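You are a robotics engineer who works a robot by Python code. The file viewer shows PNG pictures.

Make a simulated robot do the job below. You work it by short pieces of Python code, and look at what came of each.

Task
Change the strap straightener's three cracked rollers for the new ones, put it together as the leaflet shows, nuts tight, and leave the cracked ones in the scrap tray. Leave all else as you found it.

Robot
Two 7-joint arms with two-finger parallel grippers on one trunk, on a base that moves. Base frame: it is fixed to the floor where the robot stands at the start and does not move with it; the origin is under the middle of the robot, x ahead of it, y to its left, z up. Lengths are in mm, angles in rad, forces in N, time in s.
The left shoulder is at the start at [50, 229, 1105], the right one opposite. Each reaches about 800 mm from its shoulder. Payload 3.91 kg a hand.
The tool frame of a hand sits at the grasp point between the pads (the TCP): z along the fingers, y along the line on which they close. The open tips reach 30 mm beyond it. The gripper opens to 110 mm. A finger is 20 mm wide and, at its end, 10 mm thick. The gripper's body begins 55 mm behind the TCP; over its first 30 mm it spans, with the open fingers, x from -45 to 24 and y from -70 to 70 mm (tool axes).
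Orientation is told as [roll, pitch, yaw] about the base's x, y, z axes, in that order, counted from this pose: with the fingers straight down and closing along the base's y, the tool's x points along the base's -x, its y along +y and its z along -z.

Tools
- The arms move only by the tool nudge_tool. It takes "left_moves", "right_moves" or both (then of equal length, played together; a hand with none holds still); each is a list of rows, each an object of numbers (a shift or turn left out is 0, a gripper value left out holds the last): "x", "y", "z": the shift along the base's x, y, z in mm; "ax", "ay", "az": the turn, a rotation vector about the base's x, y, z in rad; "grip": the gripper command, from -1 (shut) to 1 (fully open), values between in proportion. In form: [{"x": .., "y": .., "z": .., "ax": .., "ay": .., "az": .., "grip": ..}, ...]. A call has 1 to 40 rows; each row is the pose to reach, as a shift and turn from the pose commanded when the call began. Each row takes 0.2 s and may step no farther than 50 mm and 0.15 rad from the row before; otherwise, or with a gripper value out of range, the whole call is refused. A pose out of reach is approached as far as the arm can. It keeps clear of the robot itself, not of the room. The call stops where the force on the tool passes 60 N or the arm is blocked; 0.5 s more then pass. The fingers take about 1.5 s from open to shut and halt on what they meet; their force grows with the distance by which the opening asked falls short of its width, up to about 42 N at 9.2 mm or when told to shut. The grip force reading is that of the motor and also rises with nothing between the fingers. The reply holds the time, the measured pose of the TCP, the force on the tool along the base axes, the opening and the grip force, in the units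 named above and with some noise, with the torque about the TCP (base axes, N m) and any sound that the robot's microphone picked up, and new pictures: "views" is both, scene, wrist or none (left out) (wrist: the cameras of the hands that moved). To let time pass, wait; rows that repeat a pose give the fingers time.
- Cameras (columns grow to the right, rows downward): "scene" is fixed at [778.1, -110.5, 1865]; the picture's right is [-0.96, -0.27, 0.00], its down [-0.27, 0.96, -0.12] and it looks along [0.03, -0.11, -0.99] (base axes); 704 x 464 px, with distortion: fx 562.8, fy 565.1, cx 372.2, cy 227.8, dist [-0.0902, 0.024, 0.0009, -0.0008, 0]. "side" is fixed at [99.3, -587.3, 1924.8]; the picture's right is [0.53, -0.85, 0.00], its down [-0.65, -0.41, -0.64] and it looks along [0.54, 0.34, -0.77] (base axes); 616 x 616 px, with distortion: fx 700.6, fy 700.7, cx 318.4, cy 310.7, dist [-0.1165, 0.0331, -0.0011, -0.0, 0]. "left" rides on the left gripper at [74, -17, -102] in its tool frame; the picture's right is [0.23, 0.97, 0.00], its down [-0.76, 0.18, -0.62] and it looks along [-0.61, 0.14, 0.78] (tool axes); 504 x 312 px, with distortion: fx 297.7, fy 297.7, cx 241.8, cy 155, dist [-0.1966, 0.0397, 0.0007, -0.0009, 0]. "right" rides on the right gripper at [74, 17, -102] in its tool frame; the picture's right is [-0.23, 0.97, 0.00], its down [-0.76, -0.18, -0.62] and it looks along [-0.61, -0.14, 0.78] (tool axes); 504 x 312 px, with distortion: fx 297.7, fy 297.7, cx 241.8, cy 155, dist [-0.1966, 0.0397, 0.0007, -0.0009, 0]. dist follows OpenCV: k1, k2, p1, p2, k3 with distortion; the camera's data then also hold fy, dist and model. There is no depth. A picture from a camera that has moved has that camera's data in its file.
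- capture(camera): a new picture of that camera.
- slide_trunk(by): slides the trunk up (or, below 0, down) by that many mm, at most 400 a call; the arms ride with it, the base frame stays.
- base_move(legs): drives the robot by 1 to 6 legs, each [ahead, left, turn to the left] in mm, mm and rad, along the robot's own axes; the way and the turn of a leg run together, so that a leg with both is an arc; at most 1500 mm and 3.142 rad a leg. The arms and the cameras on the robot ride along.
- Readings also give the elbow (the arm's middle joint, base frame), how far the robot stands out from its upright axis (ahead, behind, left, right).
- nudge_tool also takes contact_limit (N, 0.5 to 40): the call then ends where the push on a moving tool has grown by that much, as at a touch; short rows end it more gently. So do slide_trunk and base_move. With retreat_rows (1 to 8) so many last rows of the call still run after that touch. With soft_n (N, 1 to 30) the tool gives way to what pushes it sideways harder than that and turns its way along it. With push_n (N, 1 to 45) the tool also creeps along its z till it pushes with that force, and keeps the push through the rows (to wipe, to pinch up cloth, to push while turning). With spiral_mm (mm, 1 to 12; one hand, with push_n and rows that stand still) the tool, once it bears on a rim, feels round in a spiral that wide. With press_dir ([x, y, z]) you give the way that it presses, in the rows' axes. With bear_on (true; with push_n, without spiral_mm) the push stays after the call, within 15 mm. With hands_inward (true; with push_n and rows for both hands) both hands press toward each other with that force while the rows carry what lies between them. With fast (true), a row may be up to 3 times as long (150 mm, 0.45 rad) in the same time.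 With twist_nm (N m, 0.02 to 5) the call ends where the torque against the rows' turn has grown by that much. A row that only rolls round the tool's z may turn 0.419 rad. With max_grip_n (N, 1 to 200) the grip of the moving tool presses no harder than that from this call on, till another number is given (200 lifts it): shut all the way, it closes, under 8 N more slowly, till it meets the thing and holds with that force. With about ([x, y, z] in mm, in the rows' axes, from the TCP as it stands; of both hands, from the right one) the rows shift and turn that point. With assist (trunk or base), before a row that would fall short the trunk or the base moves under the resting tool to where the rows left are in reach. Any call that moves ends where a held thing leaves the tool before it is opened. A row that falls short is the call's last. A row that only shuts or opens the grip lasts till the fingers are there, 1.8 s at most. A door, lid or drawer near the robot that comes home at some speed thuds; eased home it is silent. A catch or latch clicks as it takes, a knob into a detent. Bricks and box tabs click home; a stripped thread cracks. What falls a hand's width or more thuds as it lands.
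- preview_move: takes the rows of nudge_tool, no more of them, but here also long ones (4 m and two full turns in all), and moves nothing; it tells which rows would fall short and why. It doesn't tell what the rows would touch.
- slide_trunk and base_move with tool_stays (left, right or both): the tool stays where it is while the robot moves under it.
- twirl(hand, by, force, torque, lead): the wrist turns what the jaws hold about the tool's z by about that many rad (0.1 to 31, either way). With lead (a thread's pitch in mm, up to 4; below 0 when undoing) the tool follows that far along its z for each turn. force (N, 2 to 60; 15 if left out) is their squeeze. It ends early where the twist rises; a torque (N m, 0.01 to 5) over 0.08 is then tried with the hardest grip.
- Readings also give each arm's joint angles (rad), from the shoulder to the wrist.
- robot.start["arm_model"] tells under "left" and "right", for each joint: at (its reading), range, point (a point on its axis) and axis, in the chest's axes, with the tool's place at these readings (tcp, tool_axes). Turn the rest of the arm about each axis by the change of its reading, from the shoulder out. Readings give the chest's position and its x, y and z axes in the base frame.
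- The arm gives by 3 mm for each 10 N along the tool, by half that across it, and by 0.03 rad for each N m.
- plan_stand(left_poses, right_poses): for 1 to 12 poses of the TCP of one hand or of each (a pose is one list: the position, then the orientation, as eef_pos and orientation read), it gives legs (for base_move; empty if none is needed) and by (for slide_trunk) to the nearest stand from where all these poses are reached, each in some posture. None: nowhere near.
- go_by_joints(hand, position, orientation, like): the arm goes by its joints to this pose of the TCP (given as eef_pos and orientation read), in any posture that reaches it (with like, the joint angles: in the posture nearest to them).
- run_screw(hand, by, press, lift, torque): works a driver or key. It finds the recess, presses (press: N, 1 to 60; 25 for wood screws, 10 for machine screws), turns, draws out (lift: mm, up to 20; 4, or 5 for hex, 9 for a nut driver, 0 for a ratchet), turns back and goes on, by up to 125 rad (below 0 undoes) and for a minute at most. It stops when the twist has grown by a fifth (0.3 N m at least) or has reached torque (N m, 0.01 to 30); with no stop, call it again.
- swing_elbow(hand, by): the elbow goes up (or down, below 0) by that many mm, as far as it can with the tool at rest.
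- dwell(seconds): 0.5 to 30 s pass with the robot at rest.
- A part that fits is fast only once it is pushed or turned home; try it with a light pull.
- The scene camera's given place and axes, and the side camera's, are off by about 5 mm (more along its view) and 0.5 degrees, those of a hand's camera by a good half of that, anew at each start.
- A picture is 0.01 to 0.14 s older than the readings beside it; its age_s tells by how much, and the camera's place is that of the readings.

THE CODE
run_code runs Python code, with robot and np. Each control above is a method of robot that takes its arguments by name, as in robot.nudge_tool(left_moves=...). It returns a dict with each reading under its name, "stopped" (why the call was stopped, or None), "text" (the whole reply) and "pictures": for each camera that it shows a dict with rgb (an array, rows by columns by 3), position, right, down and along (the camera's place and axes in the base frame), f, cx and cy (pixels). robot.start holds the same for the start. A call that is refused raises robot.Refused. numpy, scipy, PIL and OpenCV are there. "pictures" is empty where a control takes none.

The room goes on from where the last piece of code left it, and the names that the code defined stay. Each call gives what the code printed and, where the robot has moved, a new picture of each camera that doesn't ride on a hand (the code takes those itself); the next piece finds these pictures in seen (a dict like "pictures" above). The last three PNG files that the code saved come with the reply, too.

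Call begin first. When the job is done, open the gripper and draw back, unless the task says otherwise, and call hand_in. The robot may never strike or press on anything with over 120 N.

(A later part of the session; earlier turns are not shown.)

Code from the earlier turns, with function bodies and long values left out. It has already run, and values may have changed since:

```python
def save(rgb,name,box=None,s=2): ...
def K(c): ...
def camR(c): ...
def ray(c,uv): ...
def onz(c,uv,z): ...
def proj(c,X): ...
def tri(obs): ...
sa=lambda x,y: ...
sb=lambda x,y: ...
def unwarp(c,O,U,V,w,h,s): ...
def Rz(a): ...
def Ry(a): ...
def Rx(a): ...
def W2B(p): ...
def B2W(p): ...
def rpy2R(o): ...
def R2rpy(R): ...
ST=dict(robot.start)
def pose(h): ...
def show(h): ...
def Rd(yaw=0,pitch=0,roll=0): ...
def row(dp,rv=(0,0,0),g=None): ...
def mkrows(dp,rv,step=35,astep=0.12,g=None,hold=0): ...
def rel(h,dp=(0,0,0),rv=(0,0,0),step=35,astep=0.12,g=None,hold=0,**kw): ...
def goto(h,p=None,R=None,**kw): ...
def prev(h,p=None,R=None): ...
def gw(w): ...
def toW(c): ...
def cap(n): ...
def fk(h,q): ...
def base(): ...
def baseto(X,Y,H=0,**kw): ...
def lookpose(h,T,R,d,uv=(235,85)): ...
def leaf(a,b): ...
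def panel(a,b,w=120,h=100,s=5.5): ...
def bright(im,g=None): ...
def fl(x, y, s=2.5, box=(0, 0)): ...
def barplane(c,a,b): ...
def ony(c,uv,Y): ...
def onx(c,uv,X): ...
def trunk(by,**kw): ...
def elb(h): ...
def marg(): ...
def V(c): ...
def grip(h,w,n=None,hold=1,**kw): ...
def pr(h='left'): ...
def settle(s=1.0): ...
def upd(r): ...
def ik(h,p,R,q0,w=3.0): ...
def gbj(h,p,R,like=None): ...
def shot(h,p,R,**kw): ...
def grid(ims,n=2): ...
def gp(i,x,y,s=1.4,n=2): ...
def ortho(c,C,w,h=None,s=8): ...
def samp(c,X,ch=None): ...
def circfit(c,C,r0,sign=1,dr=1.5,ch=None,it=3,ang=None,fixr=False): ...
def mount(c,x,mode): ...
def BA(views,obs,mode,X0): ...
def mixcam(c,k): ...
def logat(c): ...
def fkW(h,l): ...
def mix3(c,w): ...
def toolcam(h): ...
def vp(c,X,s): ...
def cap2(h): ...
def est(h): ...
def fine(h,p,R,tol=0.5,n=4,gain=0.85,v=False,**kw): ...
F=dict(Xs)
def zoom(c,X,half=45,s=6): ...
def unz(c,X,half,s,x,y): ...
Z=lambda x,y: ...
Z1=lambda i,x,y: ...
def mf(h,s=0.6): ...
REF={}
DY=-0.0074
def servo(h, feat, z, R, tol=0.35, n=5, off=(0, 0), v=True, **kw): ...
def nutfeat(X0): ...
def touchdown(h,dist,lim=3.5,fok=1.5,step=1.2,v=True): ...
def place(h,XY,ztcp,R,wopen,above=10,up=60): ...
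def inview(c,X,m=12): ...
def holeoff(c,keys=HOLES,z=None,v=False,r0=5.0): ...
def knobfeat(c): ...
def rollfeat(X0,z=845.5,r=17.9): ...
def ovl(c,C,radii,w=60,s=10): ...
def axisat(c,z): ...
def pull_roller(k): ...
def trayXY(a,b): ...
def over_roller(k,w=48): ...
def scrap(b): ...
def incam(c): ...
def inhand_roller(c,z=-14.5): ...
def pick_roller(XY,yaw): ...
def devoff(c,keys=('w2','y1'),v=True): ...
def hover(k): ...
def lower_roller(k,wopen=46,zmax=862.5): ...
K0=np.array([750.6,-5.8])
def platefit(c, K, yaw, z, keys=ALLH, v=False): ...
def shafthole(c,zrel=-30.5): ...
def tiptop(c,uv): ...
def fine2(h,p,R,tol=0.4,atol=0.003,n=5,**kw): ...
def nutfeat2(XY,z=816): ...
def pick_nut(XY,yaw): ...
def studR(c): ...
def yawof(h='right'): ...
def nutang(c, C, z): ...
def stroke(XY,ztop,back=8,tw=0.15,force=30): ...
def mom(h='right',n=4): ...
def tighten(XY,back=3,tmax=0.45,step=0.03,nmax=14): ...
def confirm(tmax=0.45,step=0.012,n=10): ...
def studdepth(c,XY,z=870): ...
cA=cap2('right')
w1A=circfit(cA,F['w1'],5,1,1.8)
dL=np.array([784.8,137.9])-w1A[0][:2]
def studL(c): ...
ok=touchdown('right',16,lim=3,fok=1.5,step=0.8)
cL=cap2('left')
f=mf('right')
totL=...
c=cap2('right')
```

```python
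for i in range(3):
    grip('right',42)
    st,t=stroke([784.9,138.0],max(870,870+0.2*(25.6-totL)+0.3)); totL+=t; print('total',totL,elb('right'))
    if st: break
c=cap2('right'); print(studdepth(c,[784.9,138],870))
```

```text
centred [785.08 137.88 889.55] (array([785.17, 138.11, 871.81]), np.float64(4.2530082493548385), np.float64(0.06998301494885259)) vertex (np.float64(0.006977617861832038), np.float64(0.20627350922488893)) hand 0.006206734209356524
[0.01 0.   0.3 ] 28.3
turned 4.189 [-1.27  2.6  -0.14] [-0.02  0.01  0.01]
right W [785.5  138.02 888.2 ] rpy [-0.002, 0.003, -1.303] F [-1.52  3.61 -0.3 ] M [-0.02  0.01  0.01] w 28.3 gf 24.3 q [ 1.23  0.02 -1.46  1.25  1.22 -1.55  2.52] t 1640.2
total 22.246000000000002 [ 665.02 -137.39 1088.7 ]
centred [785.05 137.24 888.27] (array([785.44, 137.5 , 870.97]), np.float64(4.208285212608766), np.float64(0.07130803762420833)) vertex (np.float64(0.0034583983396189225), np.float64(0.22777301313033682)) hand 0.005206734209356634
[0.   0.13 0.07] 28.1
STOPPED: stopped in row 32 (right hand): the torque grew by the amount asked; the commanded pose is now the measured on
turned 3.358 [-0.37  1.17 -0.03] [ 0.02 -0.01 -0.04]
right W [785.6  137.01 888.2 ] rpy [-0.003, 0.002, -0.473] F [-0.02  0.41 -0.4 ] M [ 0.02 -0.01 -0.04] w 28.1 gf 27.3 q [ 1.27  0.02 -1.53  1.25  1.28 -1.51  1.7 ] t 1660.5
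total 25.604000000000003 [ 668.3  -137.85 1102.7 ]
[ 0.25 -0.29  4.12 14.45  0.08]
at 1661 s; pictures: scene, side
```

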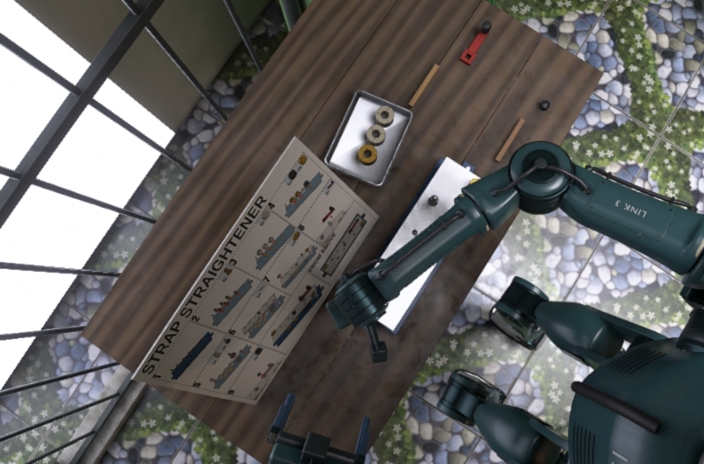

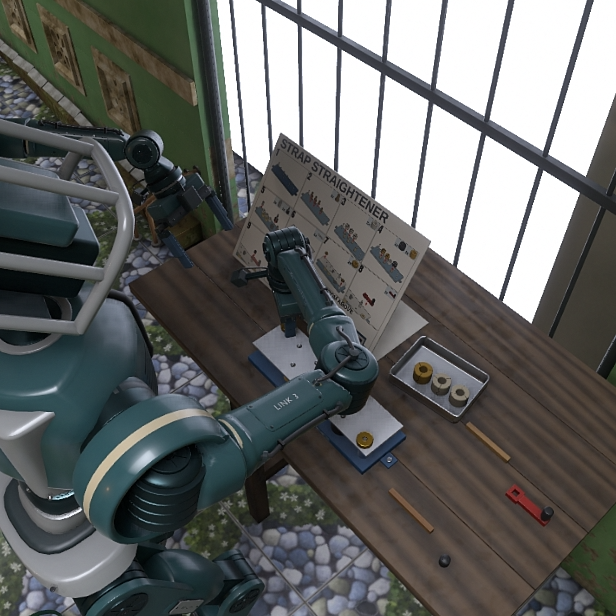

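```python
grip('right',42); y1=yawof()+4*np.pi/6; rel('right',(0,0,0),(0,0,4*np.pi/6),astep=0.14)
c=servo('right',lambda c:circfit(c,[784.9,138,870],4.2,1,1.5,(1,0,-1))[0],888.2,Rd(y1),tol=0.4,n=4,v=False)
grip('right',0,200); print(mf('right'),ST['right_gripper_width'],mom()); y0=yawof()
for i in range(18):
    r=rel('right',(0,0,-0.024),(0,0,-0.12),astep=0.02); m0=ST['right_moment'][2]; m=mom(n=1); print(round(y0-yawof(),3),m0,m,B2W(ST['right_mean force']),ST['right_gripper_width'])
    if m0>0.44 or r.get('stopped'): break
```

```text
[-0.31  0.36  0.25] 28.3 [-0.01 -0.    0.01]
0.117 0.17 [-0.02 -0.03  0.09] [0.02 0.32 0.02] 28.3
0.239 0.19 [-0.01  0.02  0.13] [0.54 0.28 0.06] 28.3
0.353 0.17 [ 0.03 -0.02  0.08] [0.32 0.45 0.15] 28.3
0.474 0.22 [-0.03  0.02  0.1 ] [-0.12 -0.03  0.46] 28.3
0.595 0.21 [-0.02 -0.01  0.12] [ 0.37 -0.26  0.32] 28.3
0.712 0.27 [-0.01 -0.01  0.13] [ 0.62 -0.41  0.25] 28.3
0.834 0.26 [ 0.04 -0.01  0.12] [0.12 0.16 0.33] 28.3
0.958 0.28 [0.01 0.   0.13] [ 0.29 -0.    0.27] 28.3
1.073 0.32 [-0.03  0.    0.25] [ 0.38 -0.01 -0.17] 28.3
1.195 0.3 [0.04 0.02 0.17] [ 0.09 -0.01  0.02] 28.3
1.314 0.35 [-0.   -0.02  0.16] [ 0.53 -0.06 -0.05] 28.3
1.437 0.31 [-0.    0.01  0.15] [ 0.13  0.33 -0.24] 28.3
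1.556 0.41 [0.02 0.04 0.2 ] [ 0.37 -0.5  -0.01] 28.3
1.671 0.4 [-0.01  0.01  0.19] [ 0.18 -0.37  0.15] 28.3
1.792 0.4 [ 0.02 -0.02  0.21] [0.26 0.05 0.07] 28.4
1.909 0.47 [-0.   -0.02  0.28] [ 0.1   0.11 -0.23] 28.4
at 1701 s; pictures: scene, side
```

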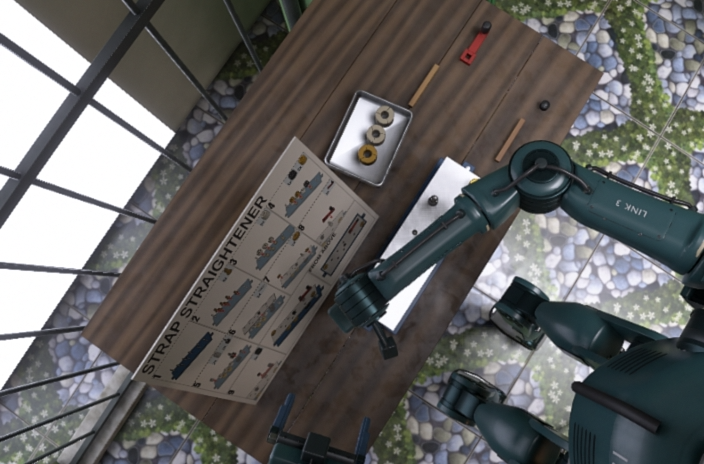

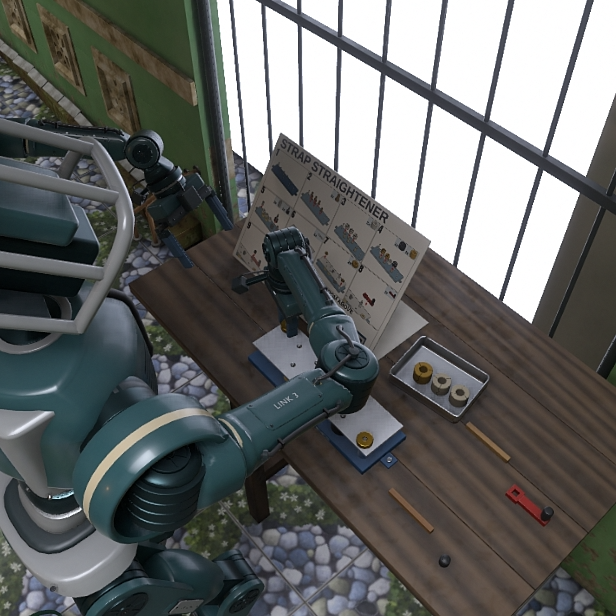

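```python
print(F.keys(), REF.keys())
show('right')
```

```text
dict_keys(['bk', 'sL', 'sR', 'w1', 'w2', 'w3', 'y1', 'y2', 'cap', 'handle', 'knob', 'shaft']) dict_keys(['cap_open', 'cap', 'crank_open', 'crank', 'nutR', 'nutR_off', 'nutL', 'nutL_off', 'plate_open', 'plate', 'plate_up', 'pullw3', 'pullw1', 'pully2'])
right W [785.75 136.84 887.9 ] rpy [0.0, 0.0, -0.285] F [0.97 0.92 0.  ] M [-0.   -0.02  0.28] w 28.4 gf 42.3 q [ 1.28  0.03 -1.54  1.25  1.28 -1.5   1.52] t 1700.9
at 1701 s; pictures: none, as the robot has not moved
```

```python
rel('right',(0,0,0),(0,0,0.008)); grip('right',44); show('right')
rel('right',(0,0,90),step=15); show('right')
c=cap2('right'); save(V(c),'a.png')
print(F)
```

```text
right W [785.75 136.84 887.8 ] rpy [-0.002, 0.0, -0.288] F [ 0.31 -0.32  0.5 ] M [-0.01  0.02 -0.02] w 44.1 gf 0.1 q [ 1.28  0.03 -1.54  1.25  1.28 -1.5   1.52] t 1702.0
right W [785.8  137.38 977.3 ] rpy [-0.002, 0.0, -0.288] F [-0.76  0.08 -0.8 ] M [-0.01  0.04  0.02] w 44.1 gf 0.0 q [ 1.42  0.04 -1.45  1.32  1.4  -1.65  1.56] t 1703.6
{'bk': array([731.38, -76.36, 855.4 ]), 'sL': array([784.67, 137.61, 870.98]), 'sR': array([ 722.51, -141.28,  869.99]), 'w1': array([772.82,  93.19, 855.74]), 'w2': array([772.38,  41.21, 855.66]), 'w3': array([772.05, -10.66, 855.54]), 'y1': array([735.64,  67.43, 855.76]), 'y2': array([735.1 ,  15.51, 855.75]), 'cap': array([774.26, -76.63, 906.77]), 'handle': array([ 773.82, -141.74,  915.8 ]), 'knob': array([750.59,  -5.81, 875.2 ]), 'shaft': array([774.6, -76.7, 881. ])}
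at 1704 s; pictures: scene, side, a.png
```

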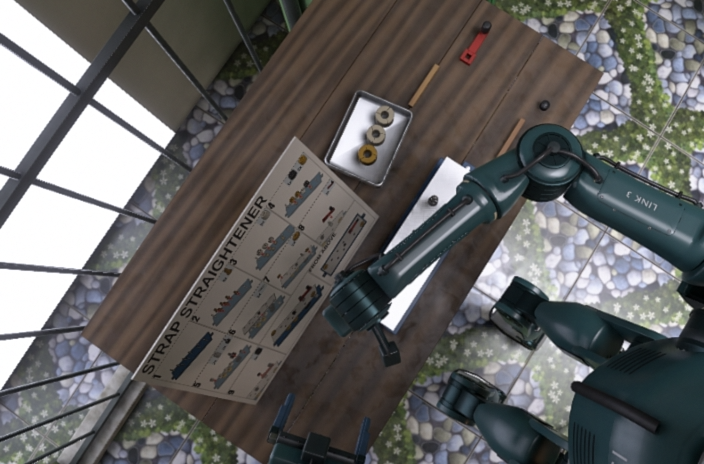

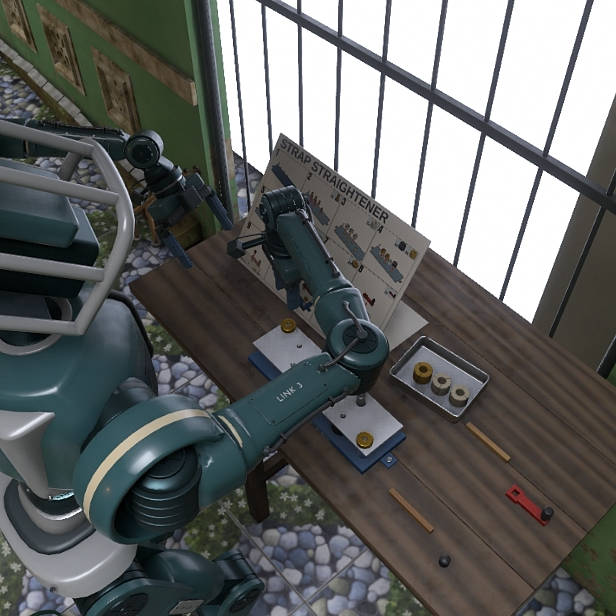

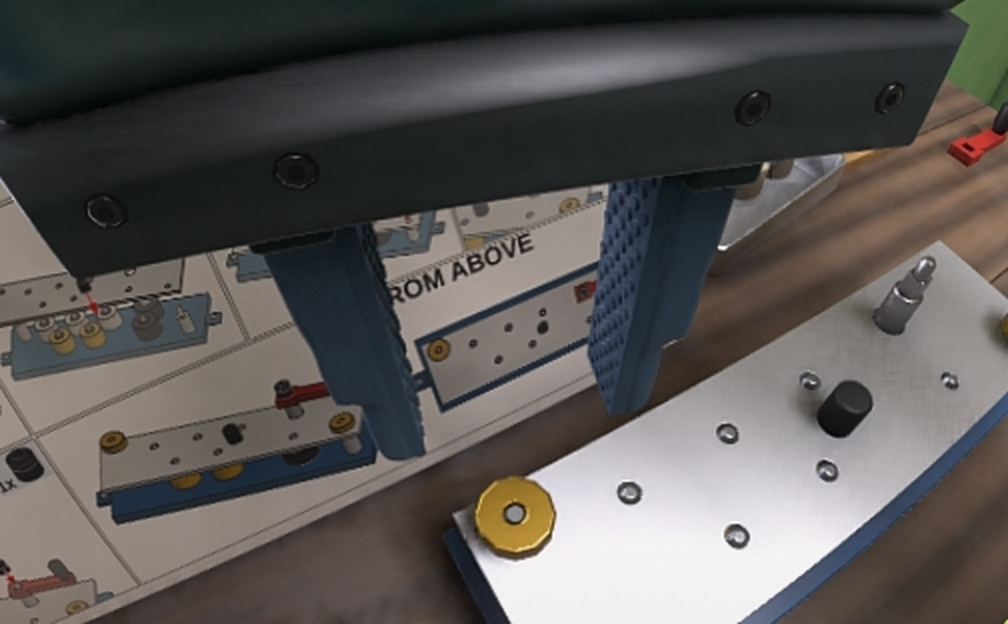

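```python
Rc=Rd(-np.pi/2+DY)
print(prev('right',[775,-77,975],Rc))
goto('right',[775,-77,975],Rc); settle(0.8); show('right')
c=cap2('right'); cS=c; save(V(c),'a.png')
for k in ('crank_open','crank'):
    print(k,REF[k].get('tcp3'))
save(np.hstack([V(REF['crank_open']),V(REF['crank'])]),'b.png',s=1.5)
save(ovl(c,[774.7,-76.7,890],[6],w=50,s=12),'c.png',s=1)
```

```text
every row is in reach
None
right W [773.29 -75.29 975.6 ] rpy [0.001, 0.003, -1.581] F [ 0.13  0.25 -0.5 ] M [ 0.   -0.01 -0.02] w 44.1 gf 0.0 q [ 1.31  0.68 -1.33  1.8   1.39 -1.69  2.66] t 1707.2
crank_open [774.68 -76.71 911.41]
crank [774.72 -76.74 911.41]
at 1707 s; pictures: scene, side, a.png, b.png, c.png
```

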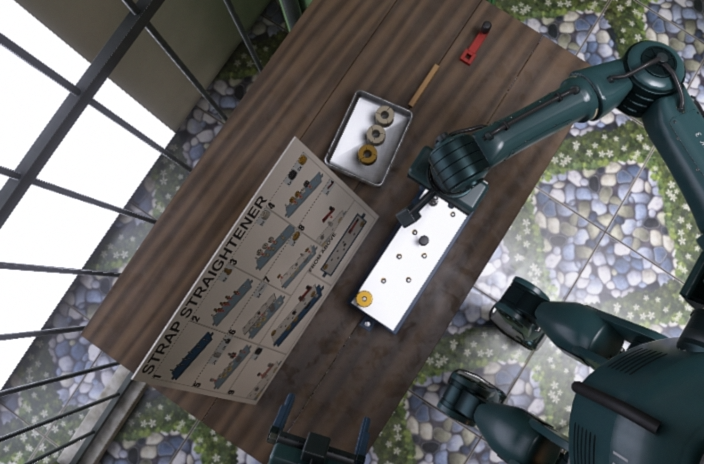

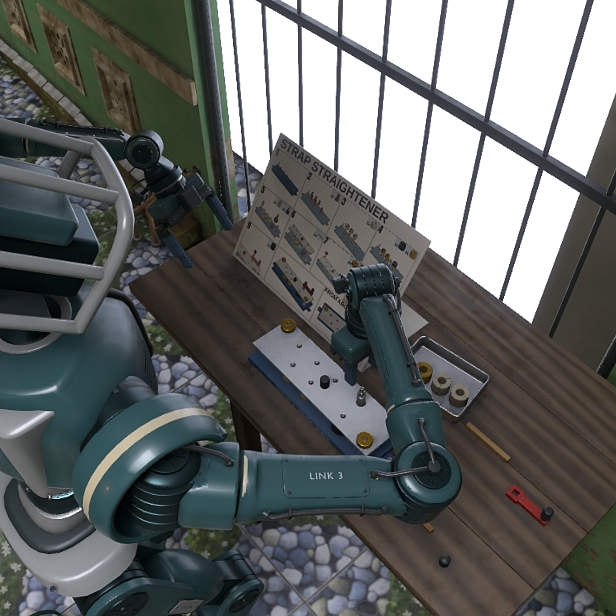

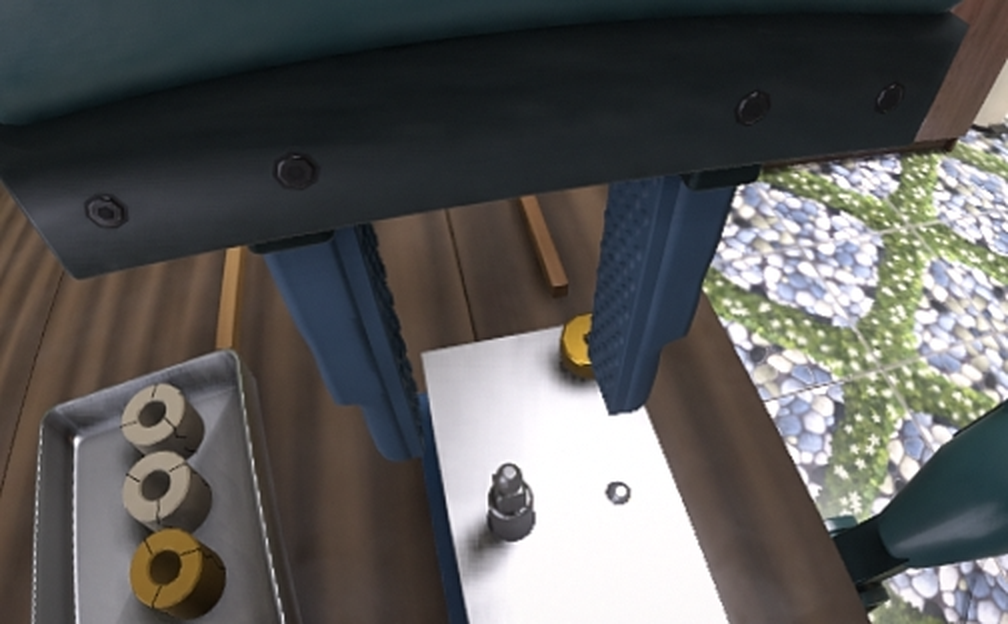

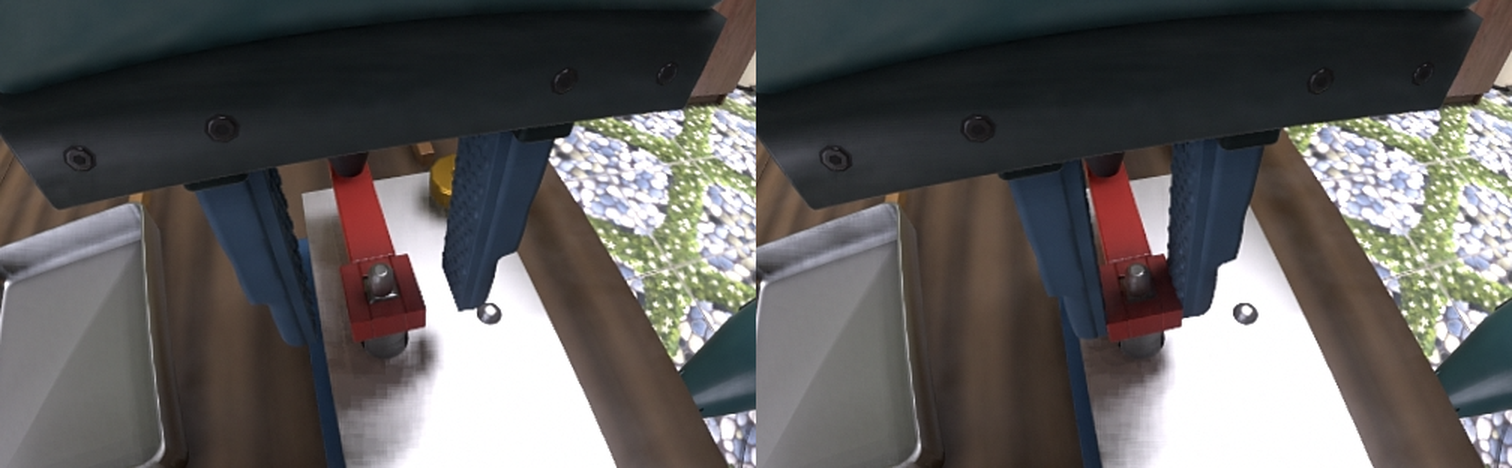

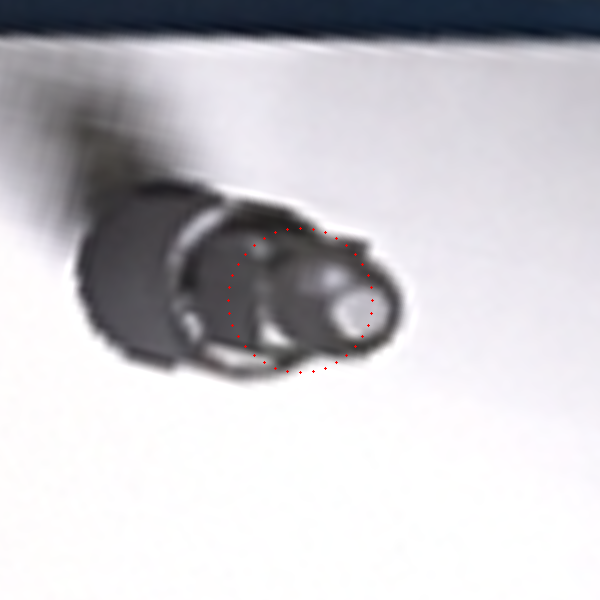

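```python
RL=Rd(-0.9,-0.65)
prev('left',[650,120,1000],RL)
goto('left',[650,120,1000],RL); show('left')
goto('right',[774.7,-76.7,935],Rc,step=15)
pe,Re=fine2('right',[774.7,-76.7,920],Rc)
c=cap2('right'); cS2=c
save(np.hstack([zoom(c,[774.7,-76.7,888],45,7),zoom(REF['crank_open'],[774.7,-76.7,888],45,7)]),'a.png',s=1)
save(np.hstack([ortho(c,[774.7,-76.7,890],40,40,15),ortho(REF['crank_open'],[774.7,-76.7,891],40,40,15)]),'b.png',s=1)
cl=cap2('left'); save(V(cl),'c.png')
```

```text
every row is in reach
left W [ 649.16  118.78 1001.1 ] rpy [-0.0, -0.655, -0.896] F [ 0.43 -0.39 -0.6 ] M [ 0.02 -0.02  0.  ] w 110.0 gf 0.0 q [ 1.68  0.74 -1.85  2.49  0.87 -1.    1.07] t 1709.0
  at [774.44 -76.38 920.02] ang err [-1.09  1.34  1.24] F [ 0.14  0.12 -0.02] M [ 0.02 -0.02 -0.03]
at 1717 s; pictures: scene, side, a.png, b.png, c.png
```

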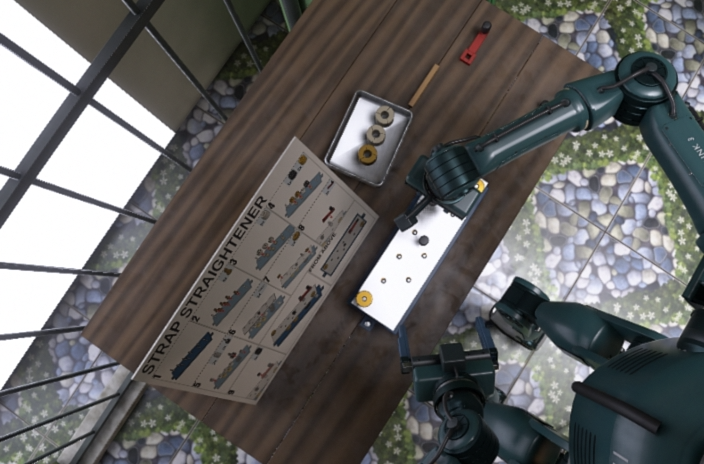

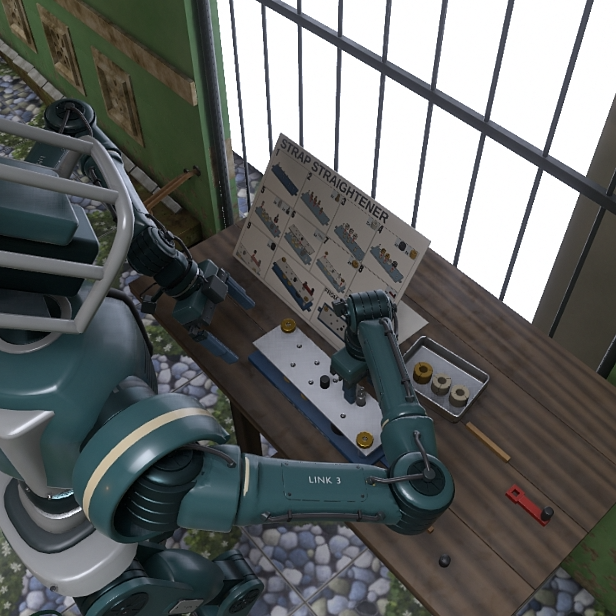

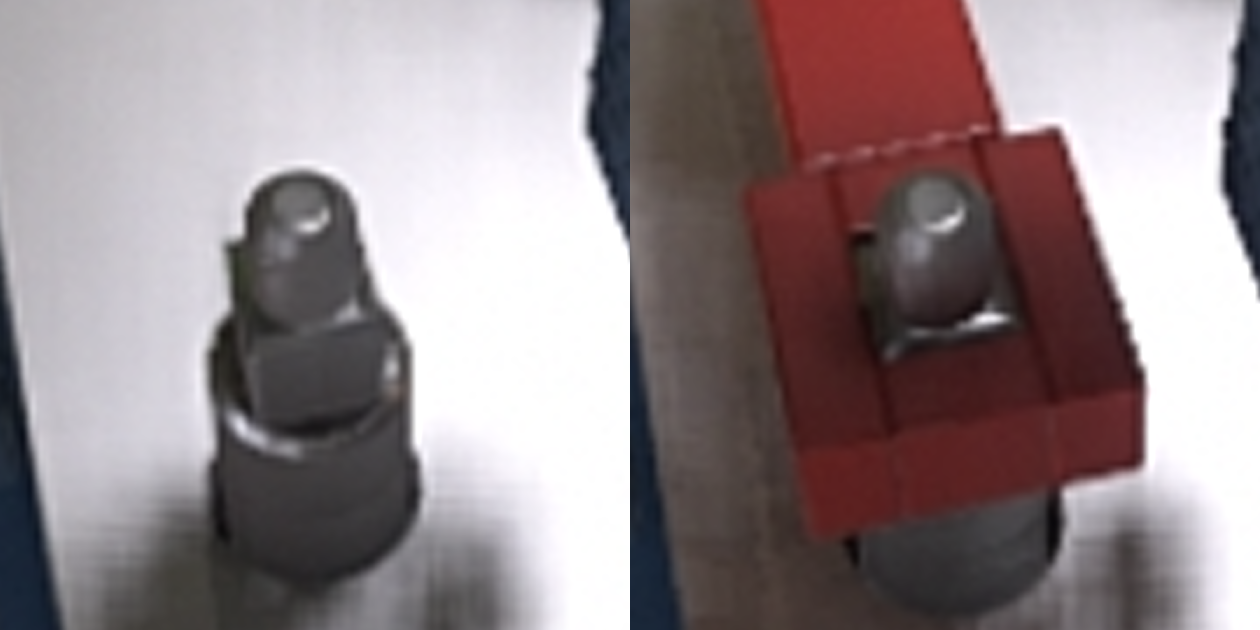

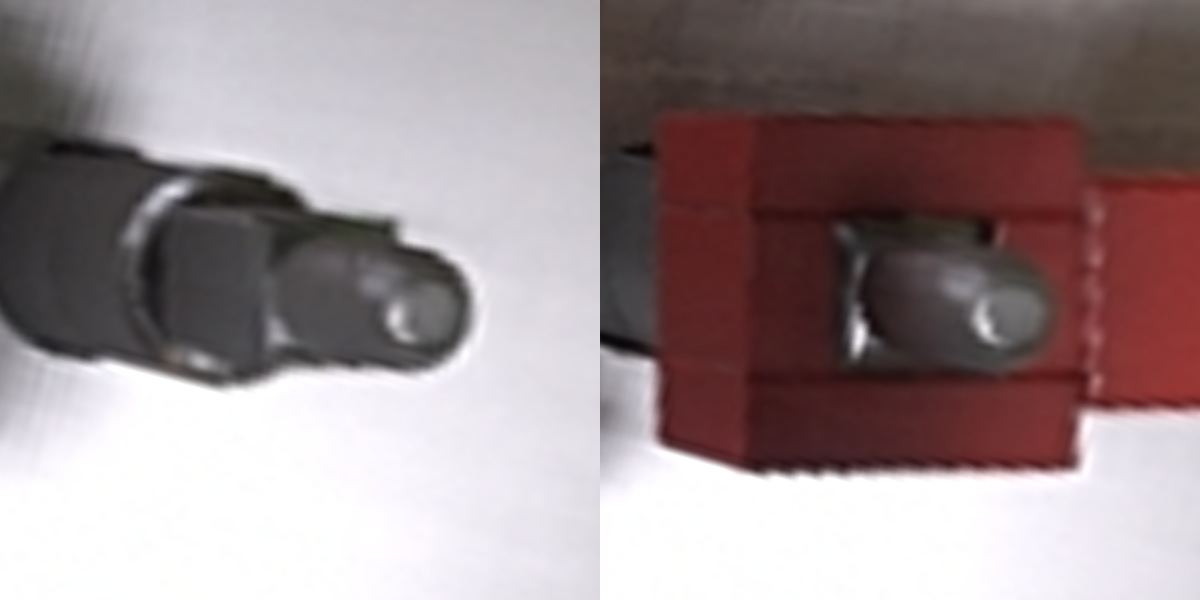

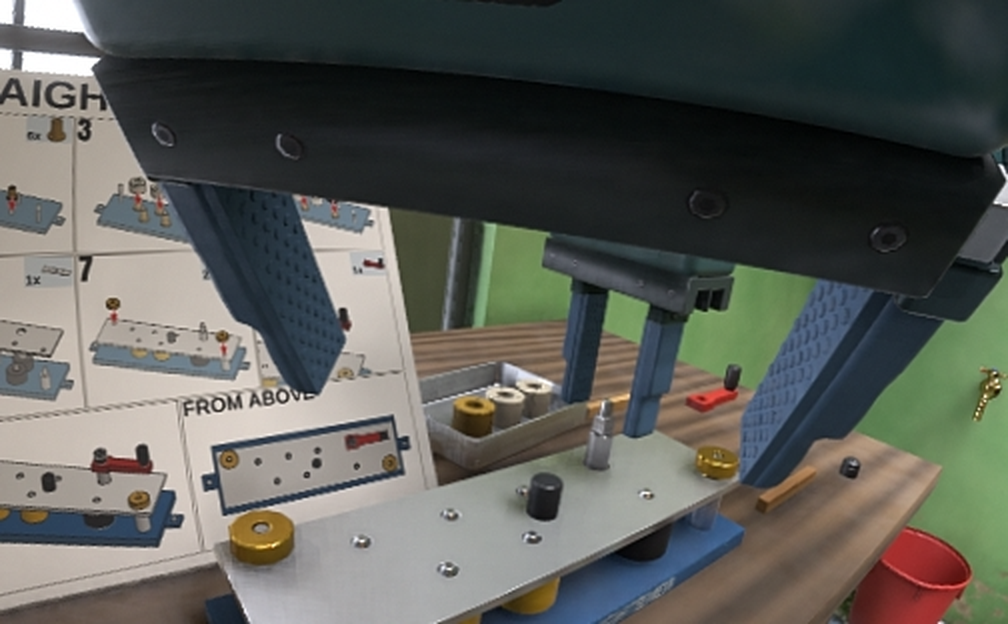

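```python
rel('right',(0,0,55),step=20)
prev('right',[870,-372,960],Rc)
goto('right',[870,-372,960],Rc); goto('right',[870,-372,875],Rc,step=20); settle(0.8); show('right')
c=cap2('right'); cK=c; save(V(c),'a.png')
im=ortho(c,[870,-385,811],80,50,12); save(im,'b.png',s=1)
```

```text
every row is in reach
right W [ 870.21 -371.81  874.5 ] rpy [0.002, -0.003, -1.576] F [-0.03  0.1   0.6 ] M [ 0.   -0.01 -0.04] w 44.1 gf 0.1 q [ 1.19  0.87 -1.31  0.95  1.38 -1.4   1.65] t 1722.1
at 1722 s; pictures: scene, side, a.png, b.png
```

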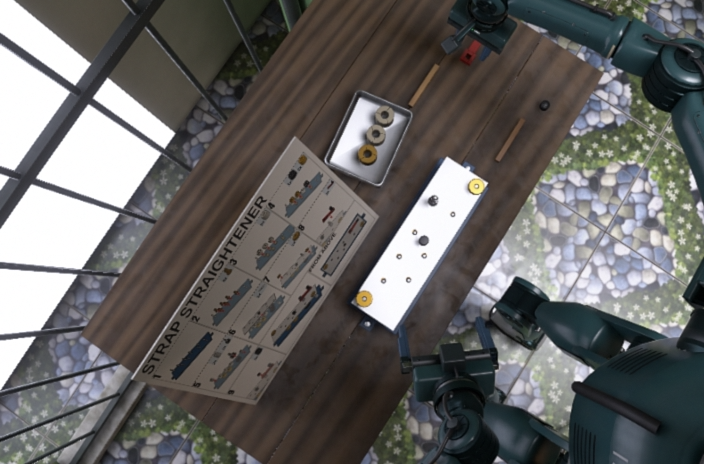

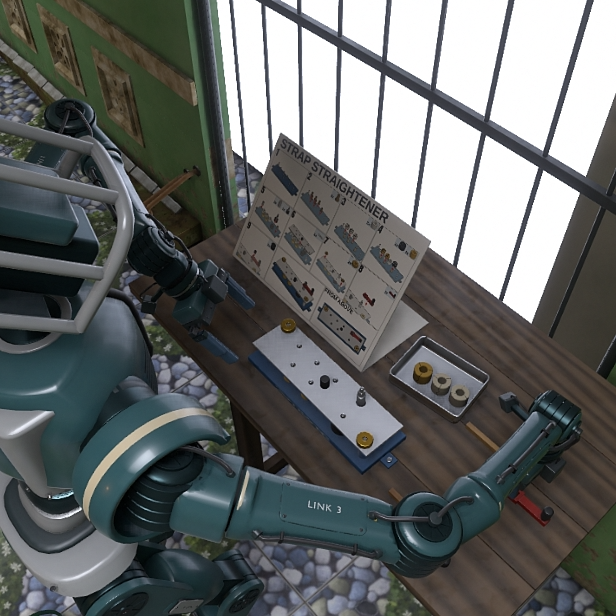

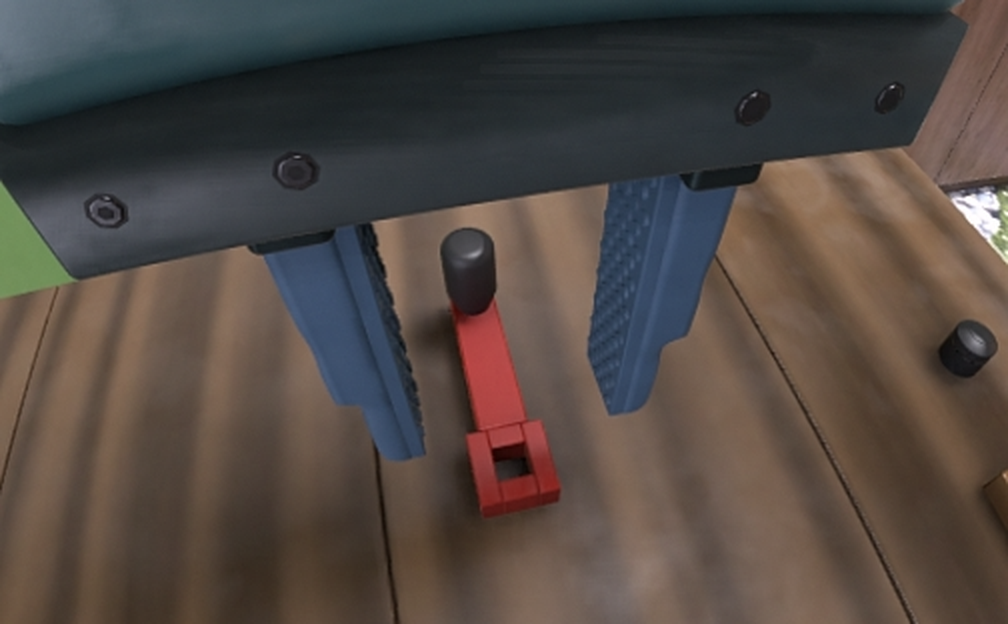

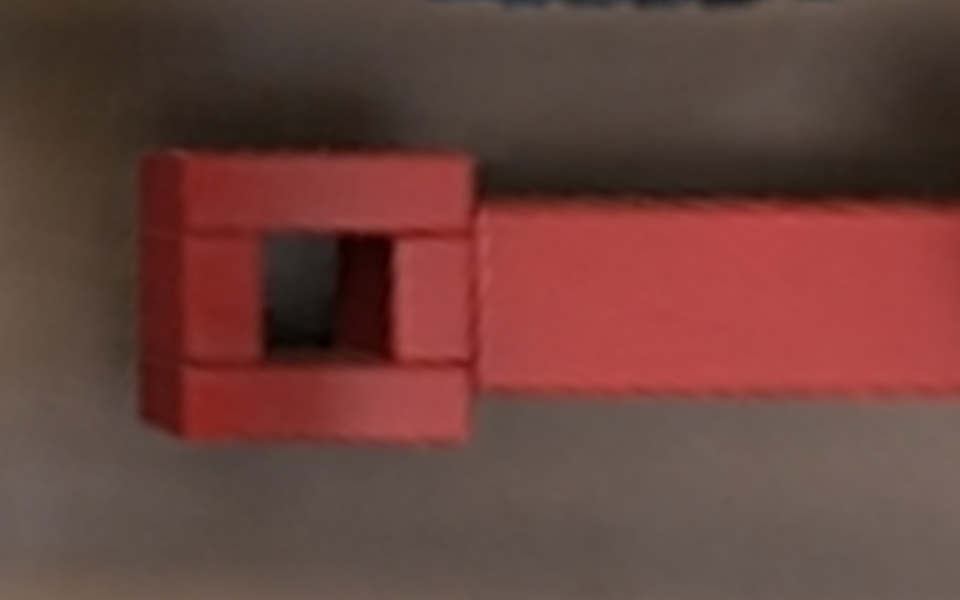

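```python
goto('right',[870.2,-372.3,840],Rc,step=12)
pe,Re=fine2('right',[870.2,-372.3,838],Rc)
rel('right',(0,0,831.8-pe[2]),step=1.5,contact_limit=4)
pe,Re=fine2('right',[870.2,-372.3,831.8],Rc,contact_limit=4)
c=cap2('right')
A=V(c);B=V(REF['crank_open'])
save(np.hstack([A[90:250,190:330],B[90:250,190:330]]),'a.png',s=5)
save(np.hstack([ortho(c,[870.2,-372.3,811],40,40,15),ortho(REF['crank_open'],[774.7,-76.7,891],40,40,15)]),'b.png',s=1)
```

```text
at [ 871.17 -372.47  837.82] ang err [-4.12 -1.6  -1.18] F [ 0.07 -0.28  0.01] M [0.02 0.01 0.  ]
  at [ 870.22 -372.68  832.06] ang err [-3.84 -2.42 -0.54] F [ 0.01  0.27 -0.01] M [0.02 0.01 0.01]
at 1735 s; pictures: scene, side, a.png, b.png
```

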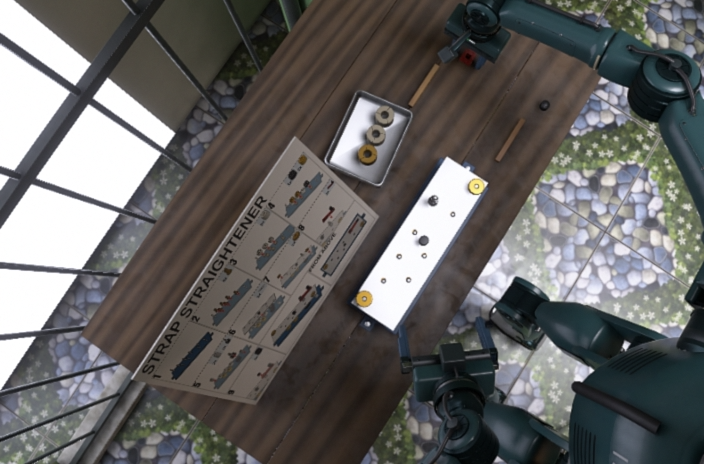

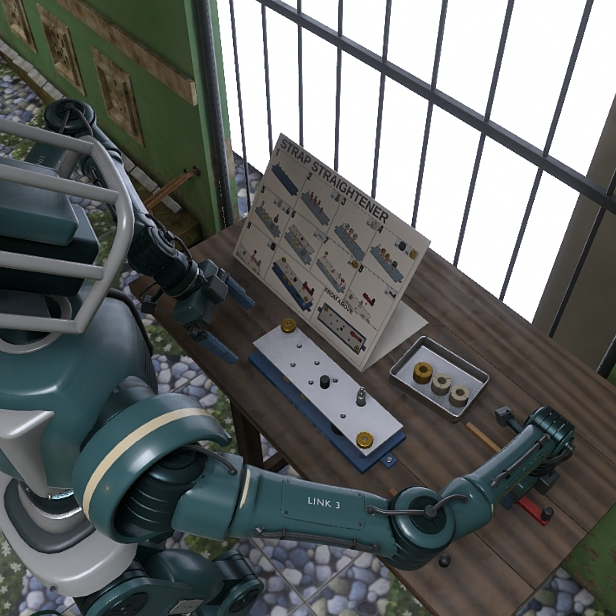

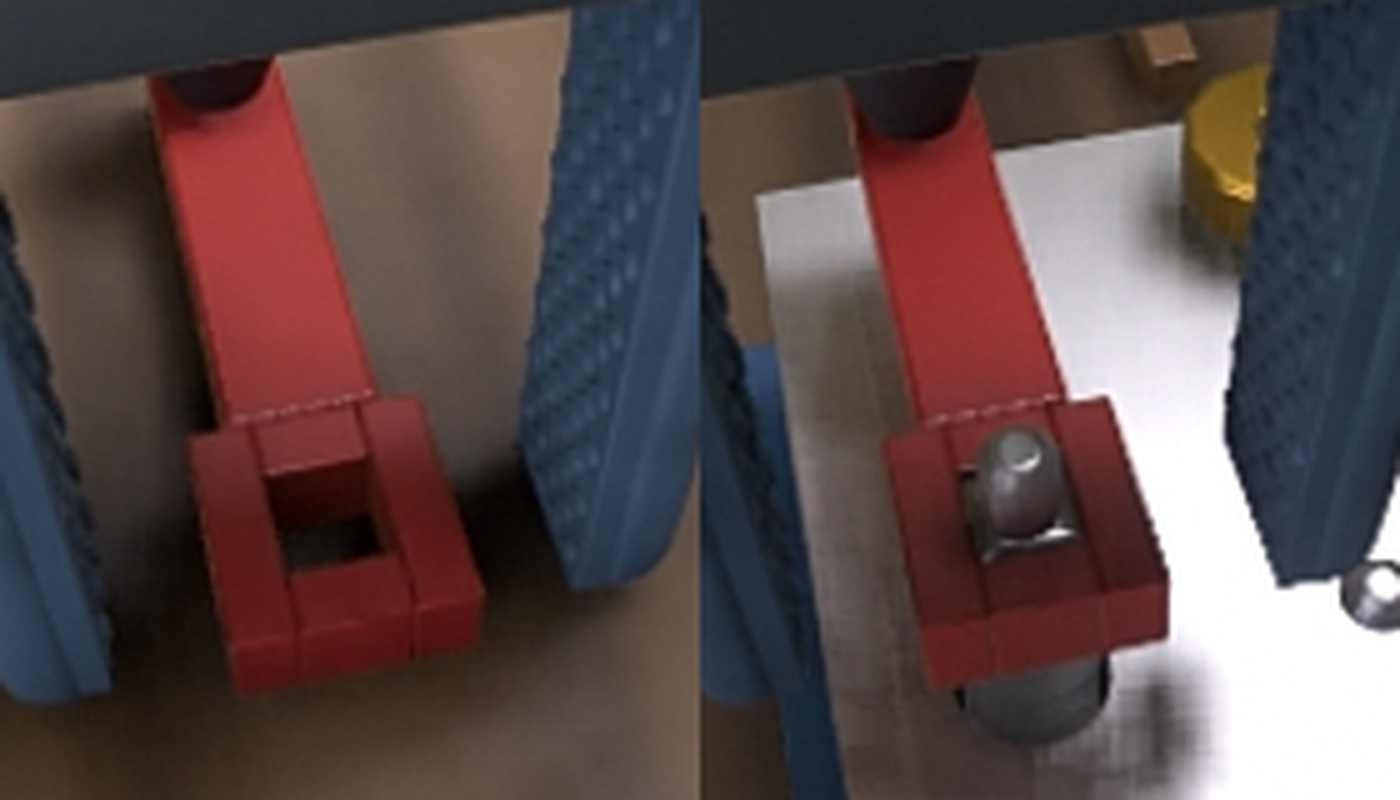

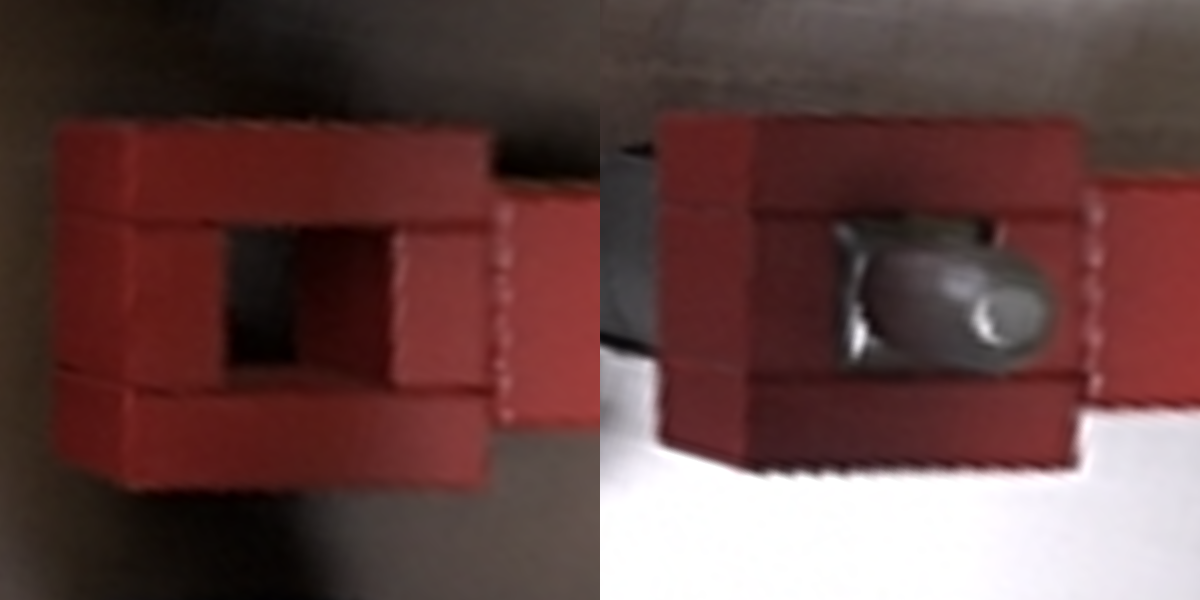

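```python
grip('right',0,35); show('right'); cg=cap2('right')
rel('right',(0,0,25),step=5); settle(0.6); show('right'); cu=cap2('right')
A=V(cg);B=V(cu);C=V(REF['crank'])
save(np.hstack([A[90:250,200:320],B[90:250,200:320],C[90:250,200:320]]),'a.png',s=4)
print(cg['tcp3'],cu['tcp3'])
def hubview(c,dz=21.0):
    P=c['tcp3']+c['R3']@np.array([0,0,dz]); return ortho(c,P,40,40,12)
save(np.hstack([hubview(cg),hubview(cu),hubview(REF['crank'],20.4)]),'b.png',s=1)
```

```text
right W [ 870.97 -372.93  831.8 ] rpy [-0.002, 0.005, -1.578] F [-0.22  0.04 -0.7 ] M [ 0.02 -0.    0.01] w 22.7 gf 32.8 q [ 1.12  0.8  -1.29  0.83  1.38 -1.32  1.59] t 1737.0
right W [ 869.77 -372.78  856.3 ] rpy [-0.002, 0.006, -1.577] F [ 1.13 -0.28 -0.2 ] M [-0.    0.01  0.  ] w 22.7 gf 33.1 q [ 1.15  0.83 -1.28  0.9   1.37 -1.38  1.62] t 1739.0
[ 870.12 -372.89  832.12] [ 869.44 -372.32  856.95]
at 1739 s; pictures: scene, side, a.png, b.png
```

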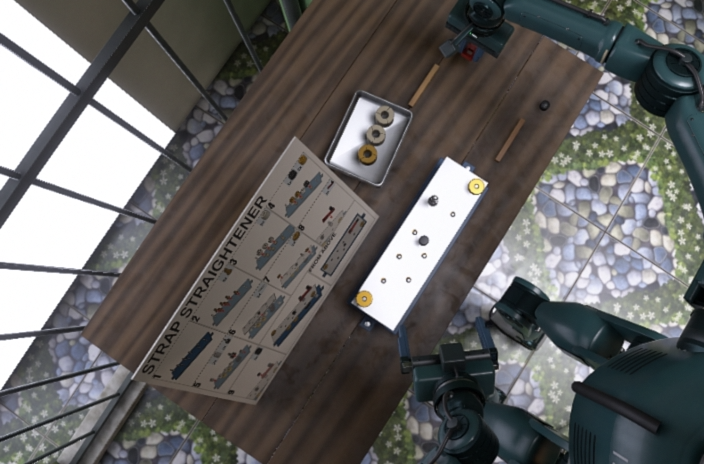

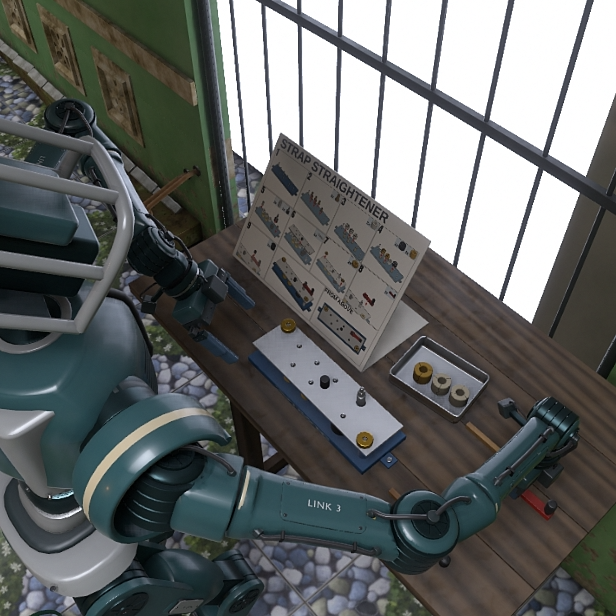

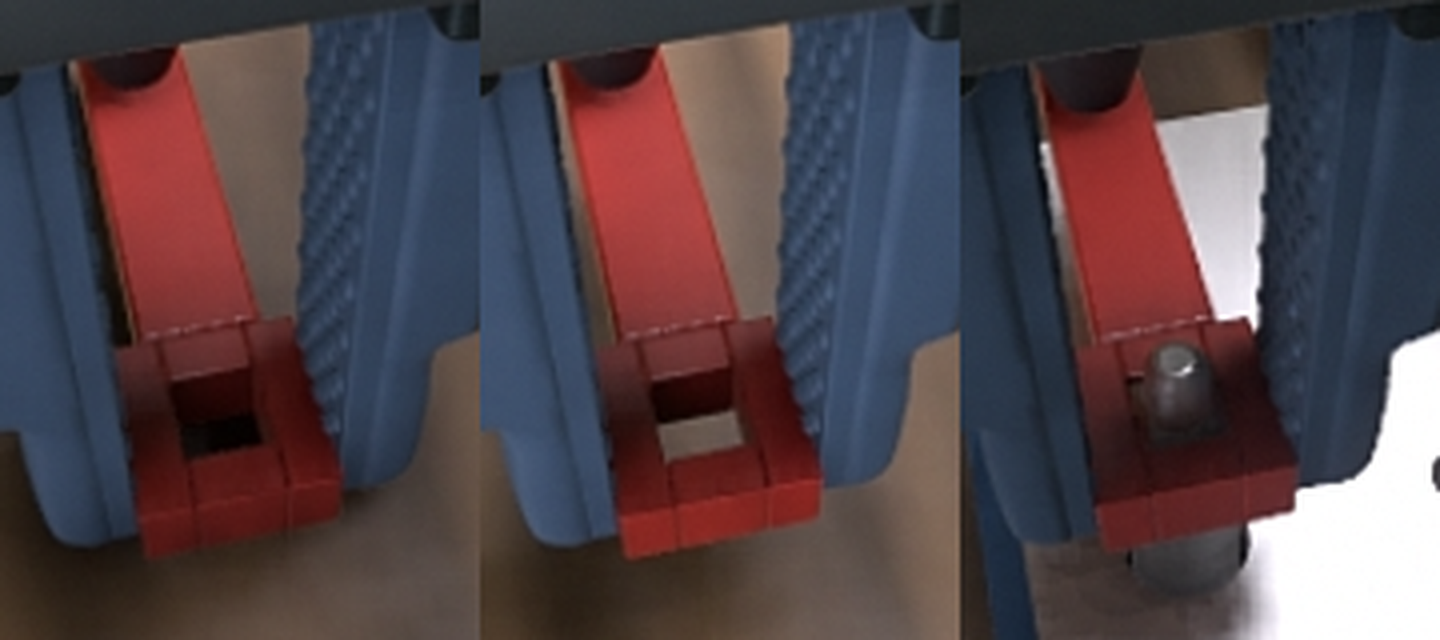

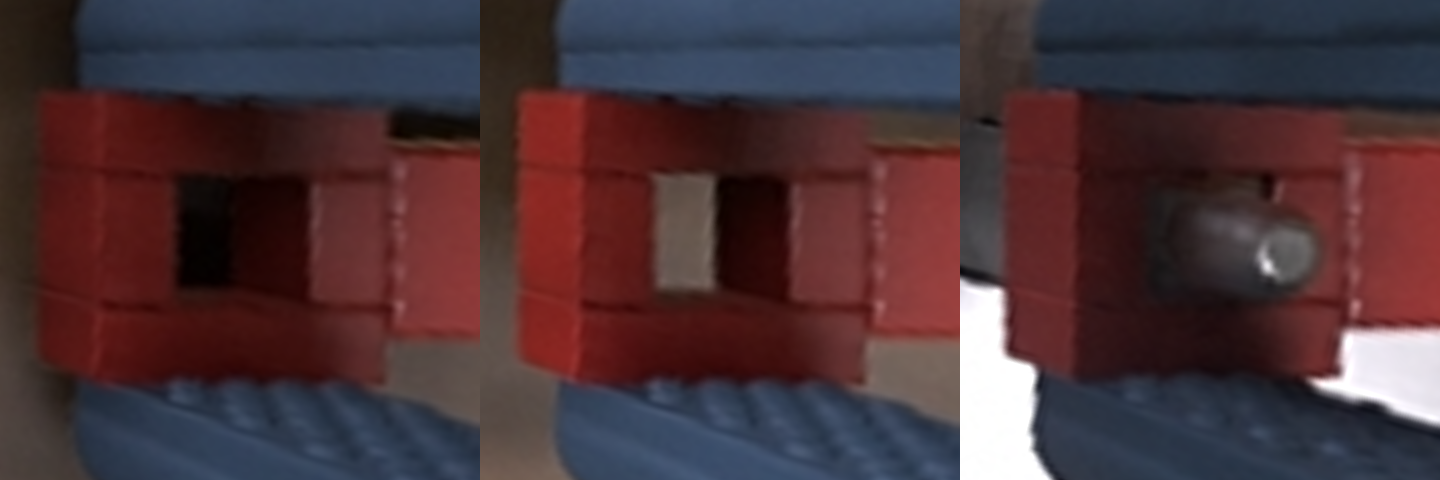

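```python
goto('right',[869,-372,965],Rc,step=25)
goto('right',[774.7,-76.6,965],Rc,step=30); settle(0.5)
goto('left',[670,40,998],RL)
goto('right',[774.7,-76.6,938],Rc,step=8)
pe,Re=fine2('right',[774.6,-76.6,935],Rc)
c=cap2('right'); cl=cap2('left')
save(np.hstack([zoom(c,[774.7,-76.7,900],45,7),zoom(cl,[774.7,-76.7,900],45,7)]),'a.png',s=1)
save(V(cl),'b.png')
```

```text
at [774.91 -75.3  936.02] ang err [ 4.06 -0.4   0.94] F [-0.24  0.13 -0.32] M [0.01 0.04 0.01]
at 1752 s; pictures: scene, side, a.png, b.png
```

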